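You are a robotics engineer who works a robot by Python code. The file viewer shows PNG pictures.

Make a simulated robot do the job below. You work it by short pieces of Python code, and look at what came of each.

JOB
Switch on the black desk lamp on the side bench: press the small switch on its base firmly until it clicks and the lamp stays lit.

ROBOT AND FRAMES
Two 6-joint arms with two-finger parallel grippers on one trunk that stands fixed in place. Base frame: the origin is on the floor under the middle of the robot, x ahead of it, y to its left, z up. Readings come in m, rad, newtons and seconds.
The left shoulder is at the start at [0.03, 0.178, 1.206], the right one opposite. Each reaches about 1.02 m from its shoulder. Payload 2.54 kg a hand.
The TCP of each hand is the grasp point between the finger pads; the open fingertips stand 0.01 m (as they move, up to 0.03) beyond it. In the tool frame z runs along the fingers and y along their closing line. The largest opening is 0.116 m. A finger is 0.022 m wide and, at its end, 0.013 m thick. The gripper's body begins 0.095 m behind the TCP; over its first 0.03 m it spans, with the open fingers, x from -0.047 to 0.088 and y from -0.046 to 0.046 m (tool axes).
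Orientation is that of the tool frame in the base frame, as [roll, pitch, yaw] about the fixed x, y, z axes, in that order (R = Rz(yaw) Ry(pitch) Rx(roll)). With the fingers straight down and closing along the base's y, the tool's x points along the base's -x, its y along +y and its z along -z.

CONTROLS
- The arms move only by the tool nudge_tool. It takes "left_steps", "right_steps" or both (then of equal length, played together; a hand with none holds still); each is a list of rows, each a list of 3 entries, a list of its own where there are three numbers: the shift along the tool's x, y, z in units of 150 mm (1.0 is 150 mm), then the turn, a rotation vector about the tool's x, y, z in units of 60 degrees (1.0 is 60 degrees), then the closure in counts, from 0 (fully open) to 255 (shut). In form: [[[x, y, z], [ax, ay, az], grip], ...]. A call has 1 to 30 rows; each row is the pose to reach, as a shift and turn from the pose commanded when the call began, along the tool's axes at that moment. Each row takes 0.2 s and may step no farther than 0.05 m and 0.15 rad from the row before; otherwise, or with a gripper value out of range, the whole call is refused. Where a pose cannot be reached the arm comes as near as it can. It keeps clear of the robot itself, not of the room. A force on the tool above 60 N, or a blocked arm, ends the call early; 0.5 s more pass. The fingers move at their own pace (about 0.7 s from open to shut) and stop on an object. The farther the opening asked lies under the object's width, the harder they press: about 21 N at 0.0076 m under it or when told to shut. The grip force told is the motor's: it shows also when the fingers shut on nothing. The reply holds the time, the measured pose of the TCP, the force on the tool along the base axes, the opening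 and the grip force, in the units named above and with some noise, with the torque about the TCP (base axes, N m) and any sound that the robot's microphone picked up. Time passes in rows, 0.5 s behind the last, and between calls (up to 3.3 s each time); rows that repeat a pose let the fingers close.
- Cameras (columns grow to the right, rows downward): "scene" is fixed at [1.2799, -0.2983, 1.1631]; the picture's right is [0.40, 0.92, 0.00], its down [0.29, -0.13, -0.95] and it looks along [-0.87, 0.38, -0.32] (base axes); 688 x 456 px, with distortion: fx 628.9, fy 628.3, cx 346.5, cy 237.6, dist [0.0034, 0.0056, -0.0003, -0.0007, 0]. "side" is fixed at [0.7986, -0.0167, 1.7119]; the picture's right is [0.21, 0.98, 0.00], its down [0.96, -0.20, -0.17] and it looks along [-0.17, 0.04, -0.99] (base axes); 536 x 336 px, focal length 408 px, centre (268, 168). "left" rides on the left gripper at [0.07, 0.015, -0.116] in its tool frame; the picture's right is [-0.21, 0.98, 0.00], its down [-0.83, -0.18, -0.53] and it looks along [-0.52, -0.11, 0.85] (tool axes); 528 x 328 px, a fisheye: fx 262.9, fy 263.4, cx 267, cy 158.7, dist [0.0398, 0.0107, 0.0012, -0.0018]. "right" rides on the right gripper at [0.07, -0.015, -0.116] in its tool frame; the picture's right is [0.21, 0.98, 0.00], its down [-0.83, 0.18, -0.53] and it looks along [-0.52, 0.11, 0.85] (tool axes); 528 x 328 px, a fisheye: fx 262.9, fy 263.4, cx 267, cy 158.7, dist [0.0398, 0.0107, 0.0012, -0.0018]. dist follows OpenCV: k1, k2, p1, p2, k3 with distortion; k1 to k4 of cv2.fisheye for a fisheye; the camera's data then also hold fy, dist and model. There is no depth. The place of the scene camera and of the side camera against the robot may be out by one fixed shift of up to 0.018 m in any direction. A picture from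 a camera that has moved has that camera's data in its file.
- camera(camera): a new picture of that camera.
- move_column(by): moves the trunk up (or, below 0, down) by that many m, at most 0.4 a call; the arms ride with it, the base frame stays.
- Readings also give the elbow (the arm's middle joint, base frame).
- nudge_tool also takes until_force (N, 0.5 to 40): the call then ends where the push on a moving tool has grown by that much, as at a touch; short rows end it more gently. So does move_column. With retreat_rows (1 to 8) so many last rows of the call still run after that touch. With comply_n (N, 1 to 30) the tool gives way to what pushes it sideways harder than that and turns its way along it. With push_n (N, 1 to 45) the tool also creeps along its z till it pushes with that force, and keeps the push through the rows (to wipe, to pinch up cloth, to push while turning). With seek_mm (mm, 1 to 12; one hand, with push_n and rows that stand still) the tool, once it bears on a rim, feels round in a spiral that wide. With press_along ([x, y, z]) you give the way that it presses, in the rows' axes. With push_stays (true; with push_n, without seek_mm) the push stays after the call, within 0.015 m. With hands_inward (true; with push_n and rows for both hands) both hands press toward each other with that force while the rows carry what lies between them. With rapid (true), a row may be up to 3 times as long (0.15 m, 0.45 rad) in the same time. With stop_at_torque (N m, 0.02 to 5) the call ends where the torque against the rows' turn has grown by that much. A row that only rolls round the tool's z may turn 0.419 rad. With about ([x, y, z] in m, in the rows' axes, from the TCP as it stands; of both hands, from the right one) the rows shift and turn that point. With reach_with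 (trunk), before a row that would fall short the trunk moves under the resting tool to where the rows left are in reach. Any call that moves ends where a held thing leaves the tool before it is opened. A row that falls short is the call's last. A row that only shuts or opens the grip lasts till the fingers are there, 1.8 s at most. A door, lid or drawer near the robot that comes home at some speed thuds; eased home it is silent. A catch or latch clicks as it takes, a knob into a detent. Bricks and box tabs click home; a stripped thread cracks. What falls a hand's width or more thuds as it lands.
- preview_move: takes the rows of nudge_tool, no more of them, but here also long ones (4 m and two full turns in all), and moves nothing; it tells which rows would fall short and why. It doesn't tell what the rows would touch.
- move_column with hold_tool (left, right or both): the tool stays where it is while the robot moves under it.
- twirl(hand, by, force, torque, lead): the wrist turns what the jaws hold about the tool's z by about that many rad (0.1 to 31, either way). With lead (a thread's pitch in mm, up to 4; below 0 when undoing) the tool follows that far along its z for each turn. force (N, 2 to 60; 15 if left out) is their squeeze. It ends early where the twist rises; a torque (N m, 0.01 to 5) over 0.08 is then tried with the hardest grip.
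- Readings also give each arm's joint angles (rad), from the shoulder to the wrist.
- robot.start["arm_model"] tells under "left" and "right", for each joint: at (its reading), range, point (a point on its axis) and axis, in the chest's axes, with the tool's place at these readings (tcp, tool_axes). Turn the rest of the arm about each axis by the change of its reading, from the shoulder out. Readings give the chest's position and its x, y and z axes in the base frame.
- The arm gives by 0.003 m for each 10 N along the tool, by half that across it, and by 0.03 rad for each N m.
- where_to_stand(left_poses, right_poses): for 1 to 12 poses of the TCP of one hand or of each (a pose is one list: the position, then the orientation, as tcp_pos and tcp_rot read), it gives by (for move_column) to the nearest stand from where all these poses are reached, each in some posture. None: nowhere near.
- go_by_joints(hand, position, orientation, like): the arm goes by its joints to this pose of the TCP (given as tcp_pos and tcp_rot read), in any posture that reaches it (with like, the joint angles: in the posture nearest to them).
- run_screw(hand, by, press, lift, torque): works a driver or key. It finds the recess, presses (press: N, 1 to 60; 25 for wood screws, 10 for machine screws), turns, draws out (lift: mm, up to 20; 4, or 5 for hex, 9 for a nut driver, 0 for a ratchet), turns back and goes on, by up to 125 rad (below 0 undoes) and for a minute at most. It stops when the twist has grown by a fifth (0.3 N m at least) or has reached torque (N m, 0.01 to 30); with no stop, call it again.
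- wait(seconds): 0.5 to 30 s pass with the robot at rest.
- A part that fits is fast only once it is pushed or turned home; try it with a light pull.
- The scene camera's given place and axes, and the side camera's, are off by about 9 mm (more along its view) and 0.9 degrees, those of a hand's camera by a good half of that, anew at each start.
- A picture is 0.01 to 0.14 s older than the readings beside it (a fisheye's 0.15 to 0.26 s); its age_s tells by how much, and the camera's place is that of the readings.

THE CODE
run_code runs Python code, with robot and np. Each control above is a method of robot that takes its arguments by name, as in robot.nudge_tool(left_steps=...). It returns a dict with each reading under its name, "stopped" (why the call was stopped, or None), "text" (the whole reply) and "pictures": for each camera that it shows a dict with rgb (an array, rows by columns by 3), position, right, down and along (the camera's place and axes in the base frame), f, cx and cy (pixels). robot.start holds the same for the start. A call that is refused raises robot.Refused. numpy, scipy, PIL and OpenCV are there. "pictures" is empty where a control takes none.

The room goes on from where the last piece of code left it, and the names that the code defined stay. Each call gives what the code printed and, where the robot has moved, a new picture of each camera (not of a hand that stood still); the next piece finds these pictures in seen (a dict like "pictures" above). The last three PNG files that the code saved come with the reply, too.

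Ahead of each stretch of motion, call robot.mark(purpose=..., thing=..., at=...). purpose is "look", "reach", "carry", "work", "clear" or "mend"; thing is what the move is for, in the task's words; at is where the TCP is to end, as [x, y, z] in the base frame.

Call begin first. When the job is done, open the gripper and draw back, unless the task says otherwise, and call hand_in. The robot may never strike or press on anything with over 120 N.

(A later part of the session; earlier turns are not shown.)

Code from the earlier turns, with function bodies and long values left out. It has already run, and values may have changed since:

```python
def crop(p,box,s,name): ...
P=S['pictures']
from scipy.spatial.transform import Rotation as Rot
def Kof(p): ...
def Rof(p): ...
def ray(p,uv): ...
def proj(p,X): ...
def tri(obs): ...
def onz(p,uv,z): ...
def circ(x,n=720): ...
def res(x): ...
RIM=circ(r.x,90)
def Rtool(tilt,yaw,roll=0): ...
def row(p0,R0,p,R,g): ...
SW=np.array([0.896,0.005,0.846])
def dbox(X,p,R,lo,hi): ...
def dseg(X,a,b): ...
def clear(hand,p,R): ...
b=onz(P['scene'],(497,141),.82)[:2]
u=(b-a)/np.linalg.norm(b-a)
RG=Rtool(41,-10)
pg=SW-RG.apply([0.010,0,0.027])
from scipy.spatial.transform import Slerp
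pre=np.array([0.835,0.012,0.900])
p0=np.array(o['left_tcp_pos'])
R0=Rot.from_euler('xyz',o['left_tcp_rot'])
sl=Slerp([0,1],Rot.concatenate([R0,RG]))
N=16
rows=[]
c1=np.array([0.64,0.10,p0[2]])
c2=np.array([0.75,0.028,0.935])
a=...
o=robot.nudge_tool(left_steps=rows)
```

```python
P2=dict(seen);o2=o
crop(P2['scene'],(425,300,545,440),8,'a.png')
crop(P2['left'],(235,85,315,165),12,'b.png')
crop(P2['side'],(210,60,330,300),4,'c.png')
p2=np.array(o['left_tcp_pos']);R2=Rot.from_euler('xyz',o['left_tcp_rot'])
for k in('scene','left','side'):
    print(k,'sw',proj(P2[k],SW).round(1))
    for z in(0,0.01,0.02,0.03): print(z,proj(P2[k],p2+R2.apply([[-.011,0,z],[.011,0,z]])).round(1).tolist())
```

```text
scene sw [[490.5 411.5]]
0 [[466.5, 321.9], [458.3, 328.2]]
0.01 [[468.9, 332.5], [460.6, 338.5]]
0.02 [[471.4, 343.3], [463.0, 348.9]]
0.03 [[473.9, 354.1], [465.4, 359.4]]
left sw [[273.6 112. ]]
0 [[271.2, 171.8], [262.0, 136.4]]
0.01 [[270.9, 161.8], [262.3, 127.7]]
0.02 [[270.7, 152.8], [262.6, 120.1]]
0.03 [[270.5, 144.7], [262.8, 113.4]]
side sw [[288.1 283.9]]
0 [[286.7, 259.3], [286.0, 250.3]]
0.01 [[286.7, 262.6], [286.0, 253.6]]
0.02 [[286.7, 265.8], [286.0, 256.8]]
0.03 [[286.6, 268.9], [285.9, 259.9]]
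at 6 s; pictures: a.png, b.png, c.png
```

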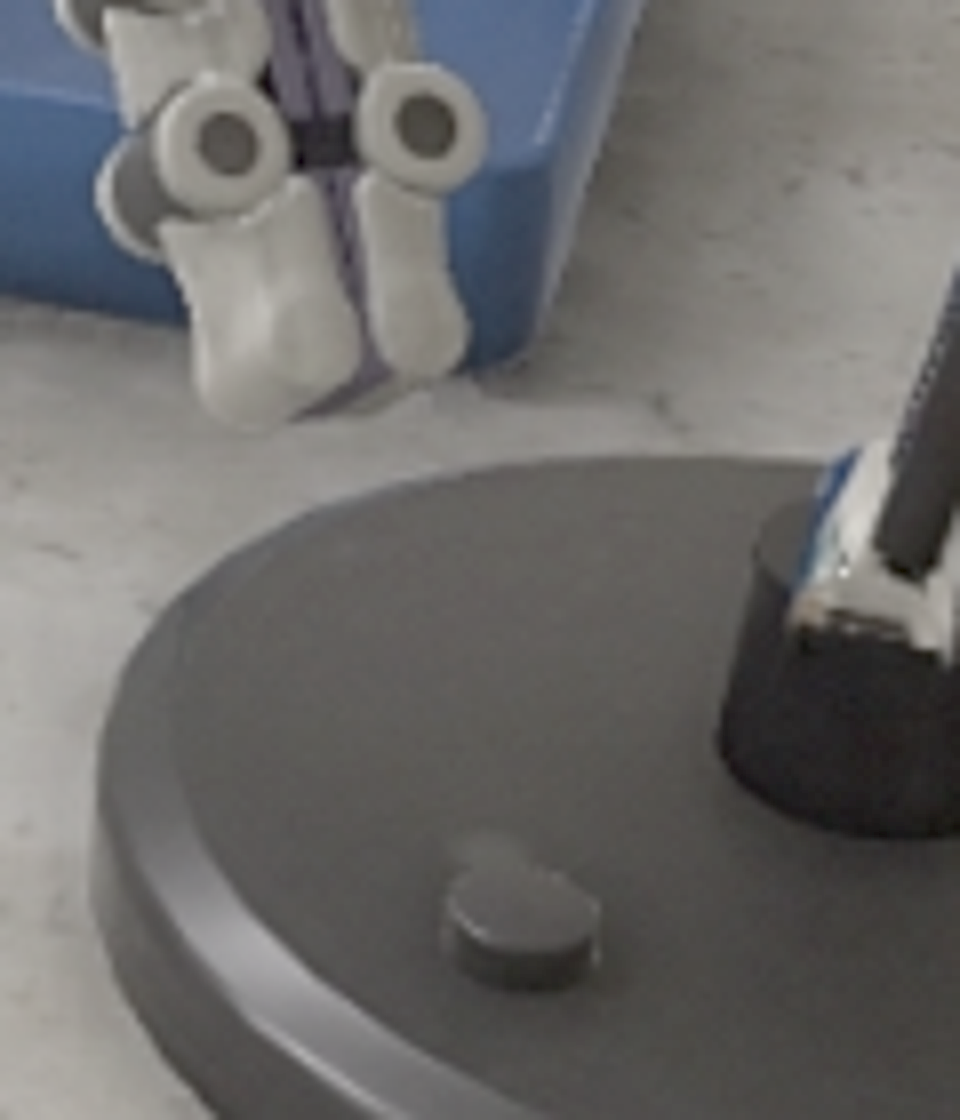

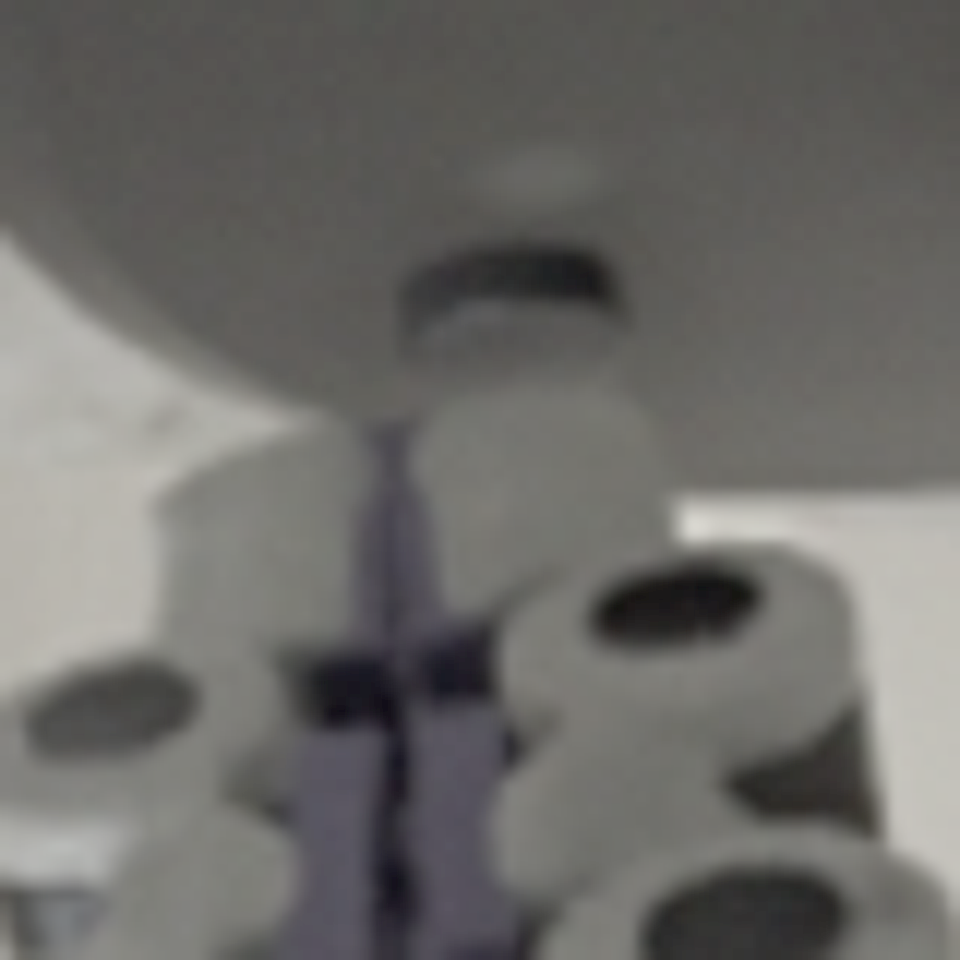

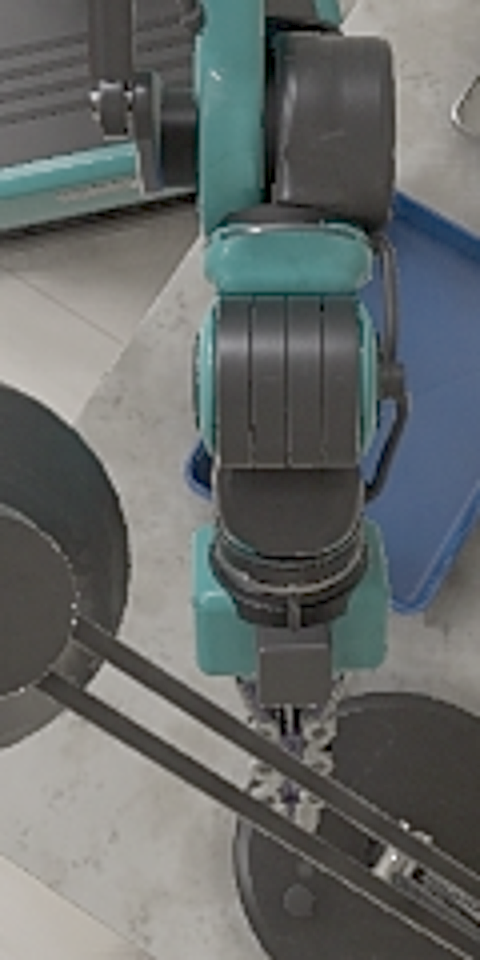

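```python
tip,e=tri([(P2['scene'],(462.8,351.4)),(P2['left'],(266.8,119.7))]);print('tip',tip,e,R2.inv().apply(tip-p2))
s2,e=tri([(P2['scene'],(489.9,413.5)),(P2['left'],(277.6,112.7))]);print('switch',s2,e)
d=s2-tip;print('delta',d,'contact tcp',p2+d)
print('side sw',onz(P2['side'],(284.3,284.5),s2[2]))
br=tri([(P2['scene'],(346,62)),(P2['side'],(246,95))]);print('bracket top',br)
br2=tri([(P2['scene'],(348,85)),(P2['side'],(247,107))]);print('bracket front',br2)
br3=onz(P2['side'],(234,92),br[0][2]);print(br3)
for b in(br[0],br2[0],br3):
    print([np.linalg.norm(RIM-(b+dd),axis=1).min().round(3) for dd in(0*d,d+[0,0,.012],d)])
```

```text
tip [0.8423 0.0116 0.877 ] [0.0016, 0.0016] [0.01043505 0.00074972 0.02219364]
switch [0.8976 0.0058 0.8456] [0.0022, 0.0022]
delta [ 0.0553 -0.0058 -0.0314] contact tcp [0.8909 0.0062 0.8692]
side sw [ 0.8956707  -0.00287945  0.8456    ]
bracket top (array([ 0.5852, -0.002 ,  1.1271]), [0.0038, 0.0038])
bracket front (array([ 0.5954, -0.0038,  1.1019]), [0.0037, 0.0037])
[ 0.57514466 -0.02209916  1.1271    ]
[np.float64(0.113), np.float64(0.078), np.float64(0.086)]
[np.float64(0.114), np.float64(0.089), np.float64(0.098)]
[np.float64(0.112), np.float64(0.076), np.float64(0.084)]
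at 6 s; pictures: none, as the robot has not moved
```

```python
hov=pre+d+[0,0,0.010]
robot.mark(purpose='reach',thing="switch on the desk lamp's base",at=hov.tolist())
rows=[]
for i in range(1,6):
    s=i/5;s=s*s*(3-2*s);p=pre+(hov-pre)*np.array([s,s,s**1.5]);rows.append(row(pre,RG,p,RG,255))
o=robot.nudge_tool(left_steps=rows);print(o['text'])
P3={k:robot.camera(camera=k)['pictures'][k] for k in('scene','left')}
crop(P3['scene'],(450,360,530,440),12,'a.png')
crop(P3['left'],(230,70,310,150),12,'b.png')
```

```text
time: 7.4
left_tcp_pos: [0.8902, 0.007, 0.88]
left_tcp_rot: [-3.142, 0.715, 2.972]
left_contact_force: [0.5, 0.4, 0.8]
left_torque: [-0.03, -0.01, -0.04]
left_width: 0.0
left_grasp_force: 16.4
left_joint angles: [-0.204, 1.225, 0.0, 2.107, -0.03, 0.853, 0.045]
left_elbow: [0.3548, 0.1112, 1.2353]
right_tcp_pos: [0.4679, -0.177, 0.9932]
right_tcp_rot: [-3.14, -0.001, -3.141]
right_contact_force: [0.2, 0.1, 0.6]
right_torque: [0.01, 0.01, 0.03]
right_width: 0.1159
right_grasp_force: 0.0
right_joint angles: [0.0, 0.255, 0.0, 2.297, 0.0, 1.569, 0.0]
right_elbow: [0.1201, -0.1785, 1.4585]
left joints allow a turn about the tool's z of: [2.967, -2.967]
trunk travel left (down, up): [-0.164, 0.376]
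chest position: [0.0035, 0.0006, 1.1138]
chest axes: [[1.0, 0.0, -0.0036], [0.0, 1.0, 0.0005], [0.0036, -0.0005, 1.0]]
at 7 s; pictures: scene, left, side, a.png, b.png
```

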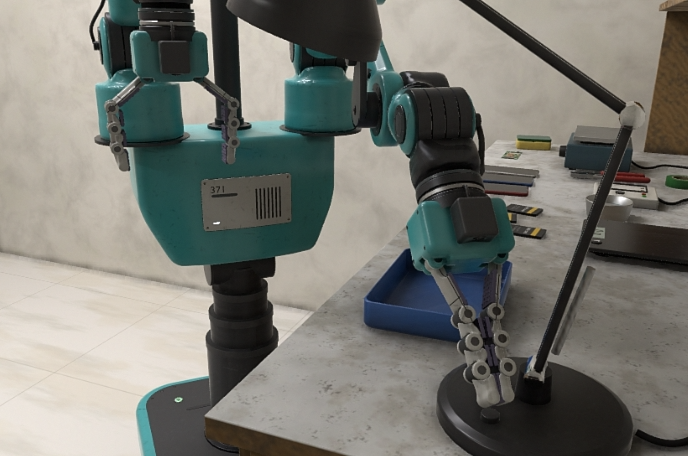

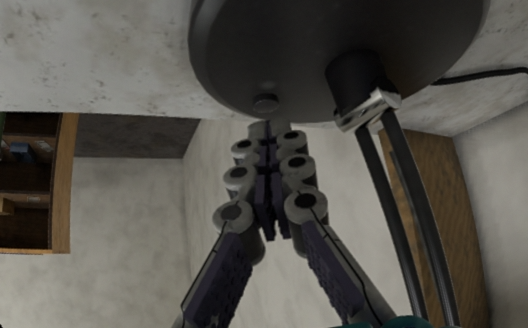

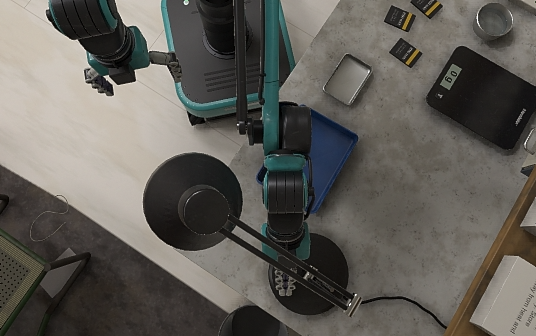

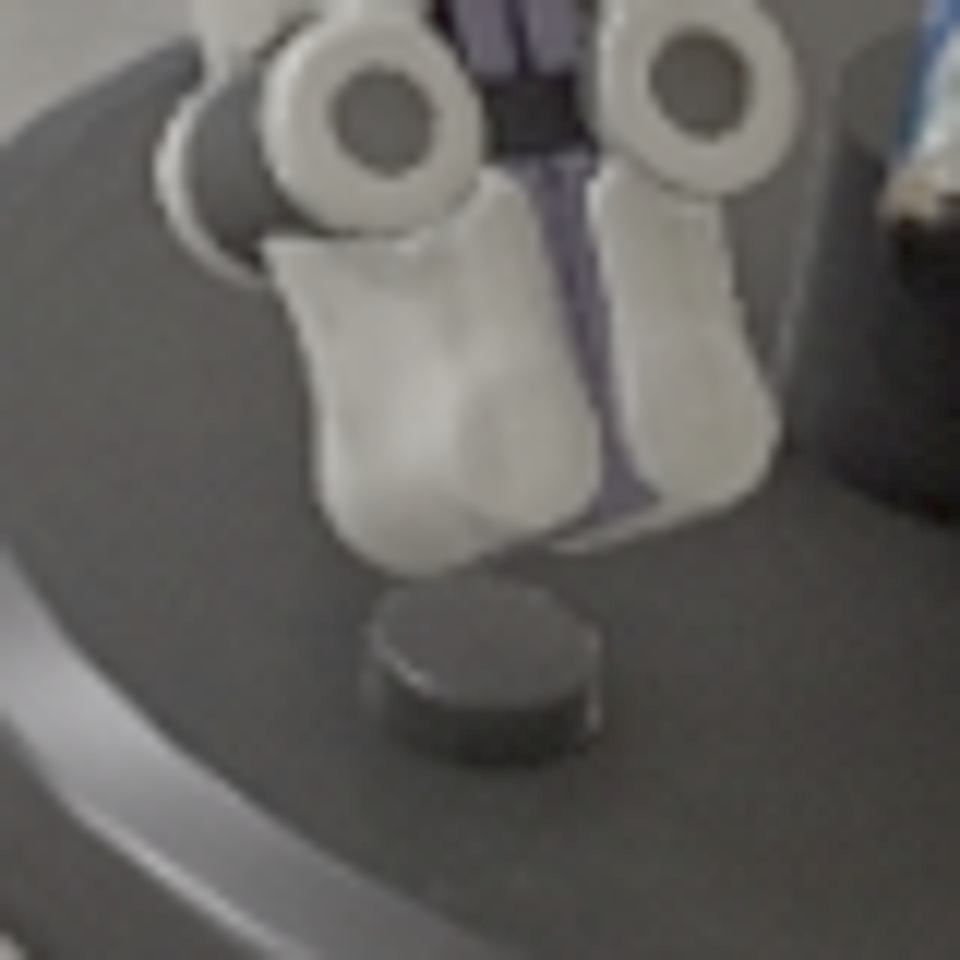

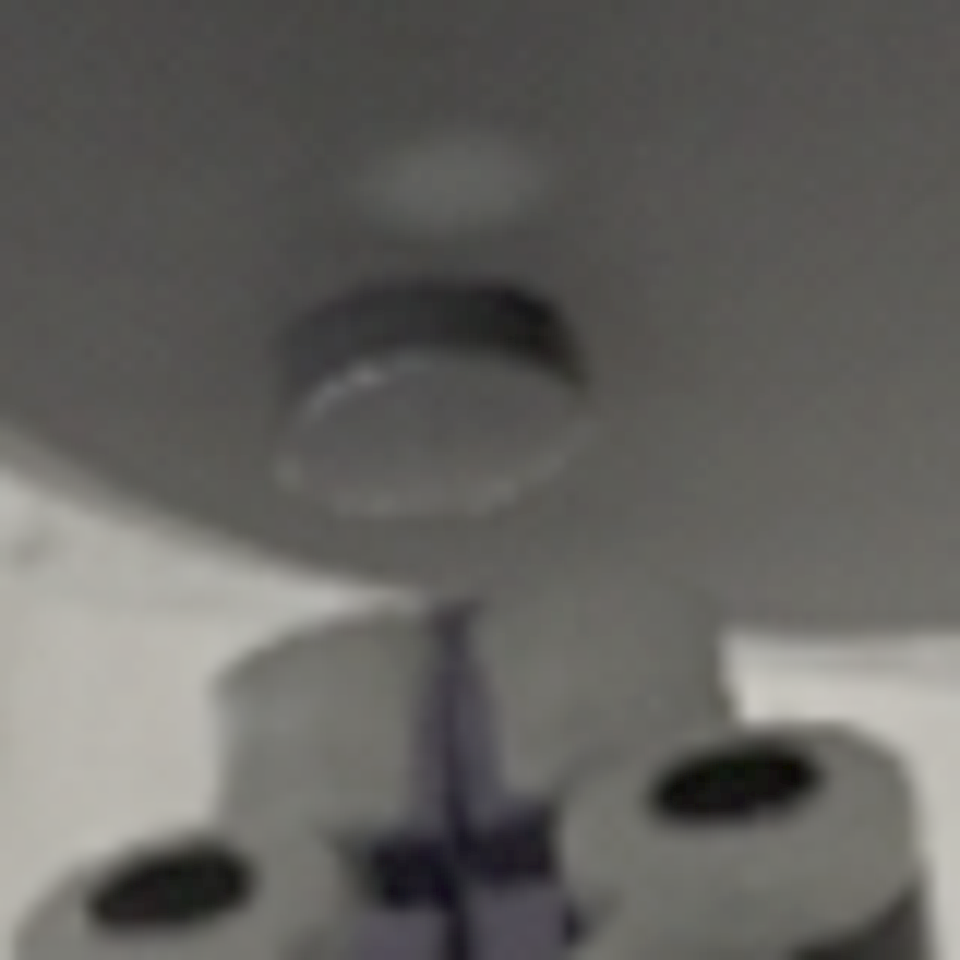

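```python
tip,_=tri([(P3['scene'],(450+495/12-.5,360+560/12-.5)),(P3['left'],(230+452/12-.5,70+602/12-.5))])
s3,_=tri([(P3['scene'],(450+483/12-.5,360+645/12-.5)),(P3['left'],(230+435/12-.5,70+435/12-.5))])
d3=s3-tip;print(d3)
assert np.linalg.norm(d3[:2])<0.003
robot.mark(purpose='work',thing="switch on the desk lamp's base",at=(hov+d3-[0,0,0.003]).tolist())
g=-d3[2]
zs=[g*.3,g*.6,g*.85]+[g*.85+0.0008*i for i in range(1,17)]
rows=[row(hov,RG,hov+[d3[0]*min(1,(i+1)/3),d3[1]*min(1,(i+1)/3),-z],RG,255) for i,z in enumerate(zs)]
o=robot.nudge_tool(left_steps=rows,until_force=14);print(o['text'])
P4={k:robot.camera(camera=k)['pictures'][k] for k in('scene','left')}
crop(P4['scene'],(450,360,530,440),10,'a.png')
crop(P4['left'],(230,70,310,150),10,'b.png')
```

```text
[-0.0015  0.0009 -0.0084]
time: 11.0
left_tcp_pos: [0.8887, 0.0069, 0.8699]
left_tcp_rot: [3.141, 0.726, 2.971]
left_contact_force: [1.1, -0.2, 2.4]
left_torque: [0.01, -0.06, 0.03]
left_width: 0.0
left_grasp_force: 15.2
left_joint angles: [-0.204, 1.237, 0.0, 2.136, -0.031, 0.841, 0.045]
left_elbow: [0.3594, 0.1093, 1.2321]
right_tcp_pos: [0.4678, -0.177, 0.9932]
right_tcp_rot: [-3.14, -0.001, -3.141]
right_contact_force: [-0.1, 0.1, -0.1]
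right_torque: [0.0, 0.01, 0.05]
right_width: 0.1159
right_grasp_force: 0.1
right_joint angles: [0.0, 0.257, 0.0, 2.295, 0.0, 1.569, 0.0]
right_elbow: [0.1182, -0.1772, 1.4598]
left joints allow a turn about the tool's z of: [2.967, -2.967]
trunk travel left (down, up): [-0.164, 0.376]
chest position: [0.003, 0.0006, 1.1137]
chest axes: [[1.0, 0.0, -0.0031], [0.0, 1.0, 0.0005], [0.0031, -0.0005, 1.0]]
heard: click
stopped in row 16 (left hand): the force on the tool changed by as much as was asked; the commanded pose now lies on the row's line, as far along as the tool got
at 11 s; pictures: scene, left, side, a.png, b.png
```

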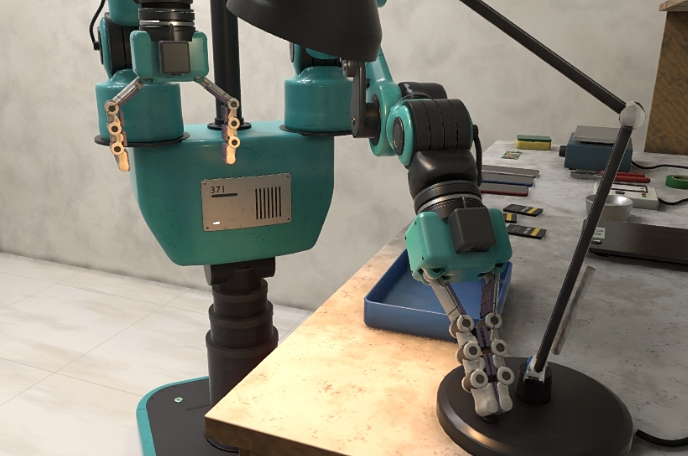

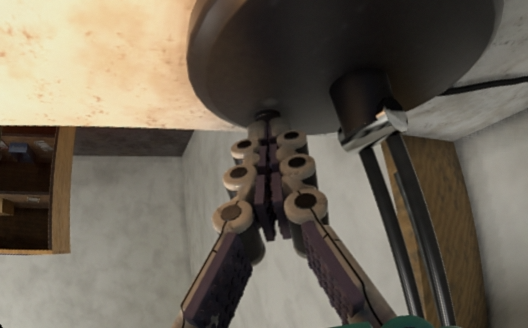

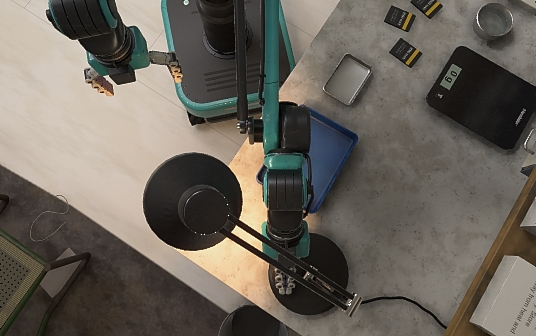

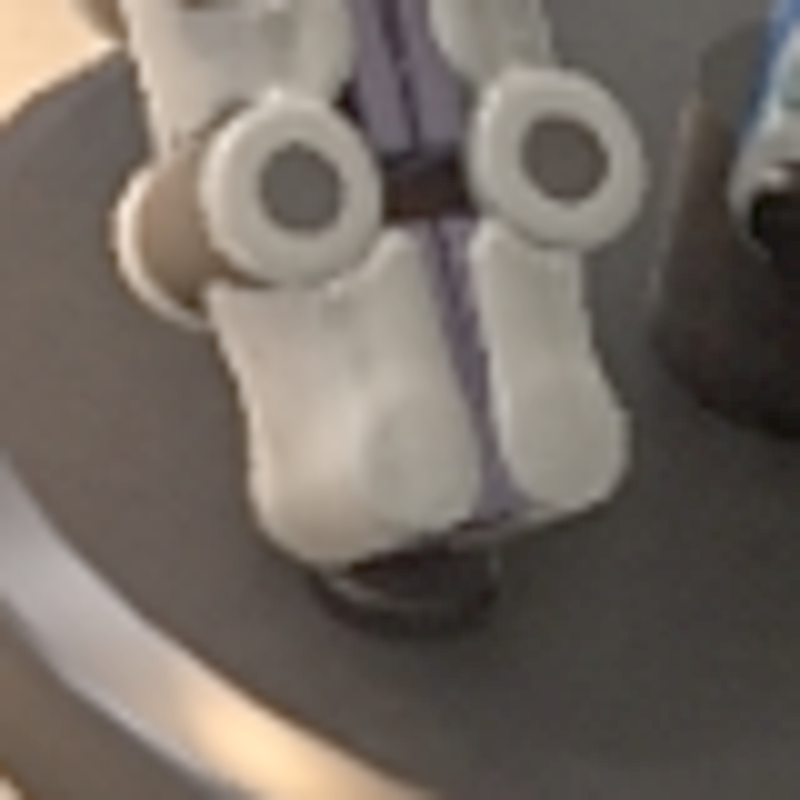

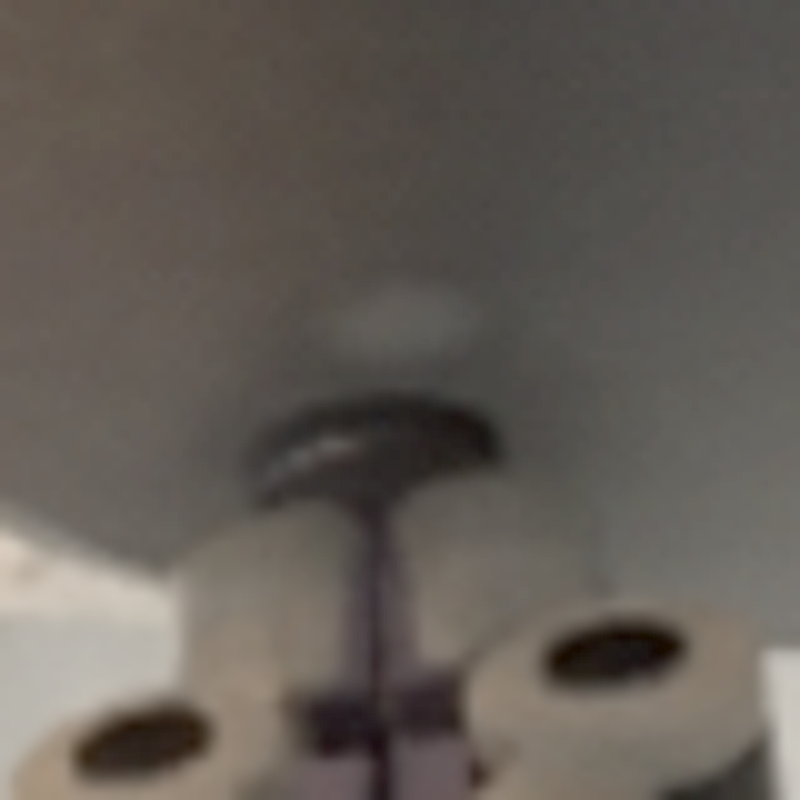

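```python
p0=np.array(o['left_tcp_pos']);end=np.array([0.68,0.07,0.95])
c1=p0+[0,0,0.04];c2=np.array([0.79,0.02,0.92])
N=12;rows=[];k=0
for i in range(1,N+1):
    s=i/N;s=s*s*(3-2*s)
    p=(1-s)**3*p0+3*(1-s)**2*s*c1+3*(1-s)*s*s*c2+s**3*end
    if p[0]<0.79:k+=1
    rows.append(row(p0,RG,p,RG,max(0,255-85*k)))
    c=clear('left',p,RG)[0];assert min(c.values())>0.015,(p,c)
robot.mark(purpose='clear',thing="switch on the desk lamp's base",at=end.tolist())
o=robot.nudge_tool(left_steps=rows);print(o['text'])
```

```text
time: 13.8
left_tcp_pos: [0.68, 0.0694, 0.9492]
left_tcp_rot: [3.14, 0.716, 2.969]
left_contact_force: [-0.5, -0.1, 0.6]
left_torque: [0.01, 0.0, 0.03]
left_width: 0.1162
left_grasp_force: 0.0
left_joint angles: [-0.164, 0.623, 0.0, 2.524, 0.005, 0.852, -0.009]
left_elbow: [0.2338, 0.1436, 1.404]
right_tcp_pos: [0.468, -0.1768, 0.9932]
right_tcp_rot: [-3.14, -0.001, -3.141]
right_contact_force: [-0.6, 0.5, -0.6]
right_torque: [0.0, 0.01, 0.02]
right_width: 0.1159
right_grasp_force: 0.1
right_joint angles: [0.0, 0.258, 0.0, 2.297, 0.0, 1.571, 0.0]
right_elbow: [0.1209, -0.1794, 1.4573]
left joints allow a turn about the tool's z of: [2.967, -2.967]
trunk travel left (down, up): [-0.164, 0.376]
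chest position: [0.004, -0.0004, 1.113]
chest axes: [[1.0, 0.0, -0.0028], [0.0, 1.0, 0.0003], [0.0028, -0.0003, 1.0]]
at 14 s; pictures: scene, left, side
```

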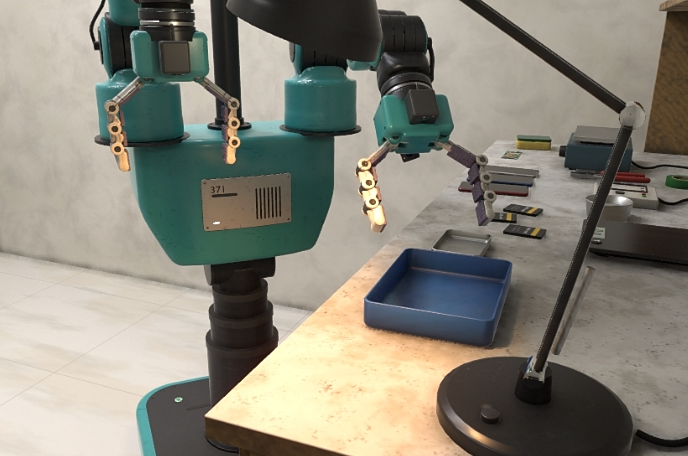

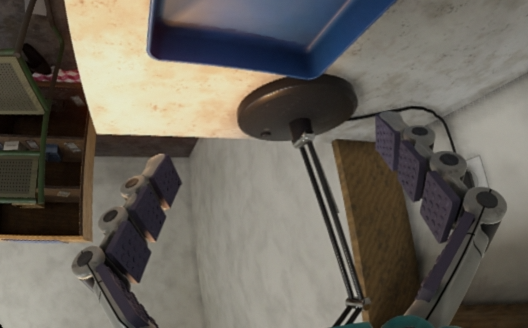

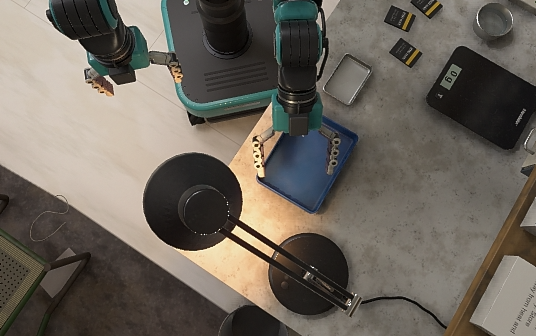

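Request:
hand_in()

```text
Handed in.
```

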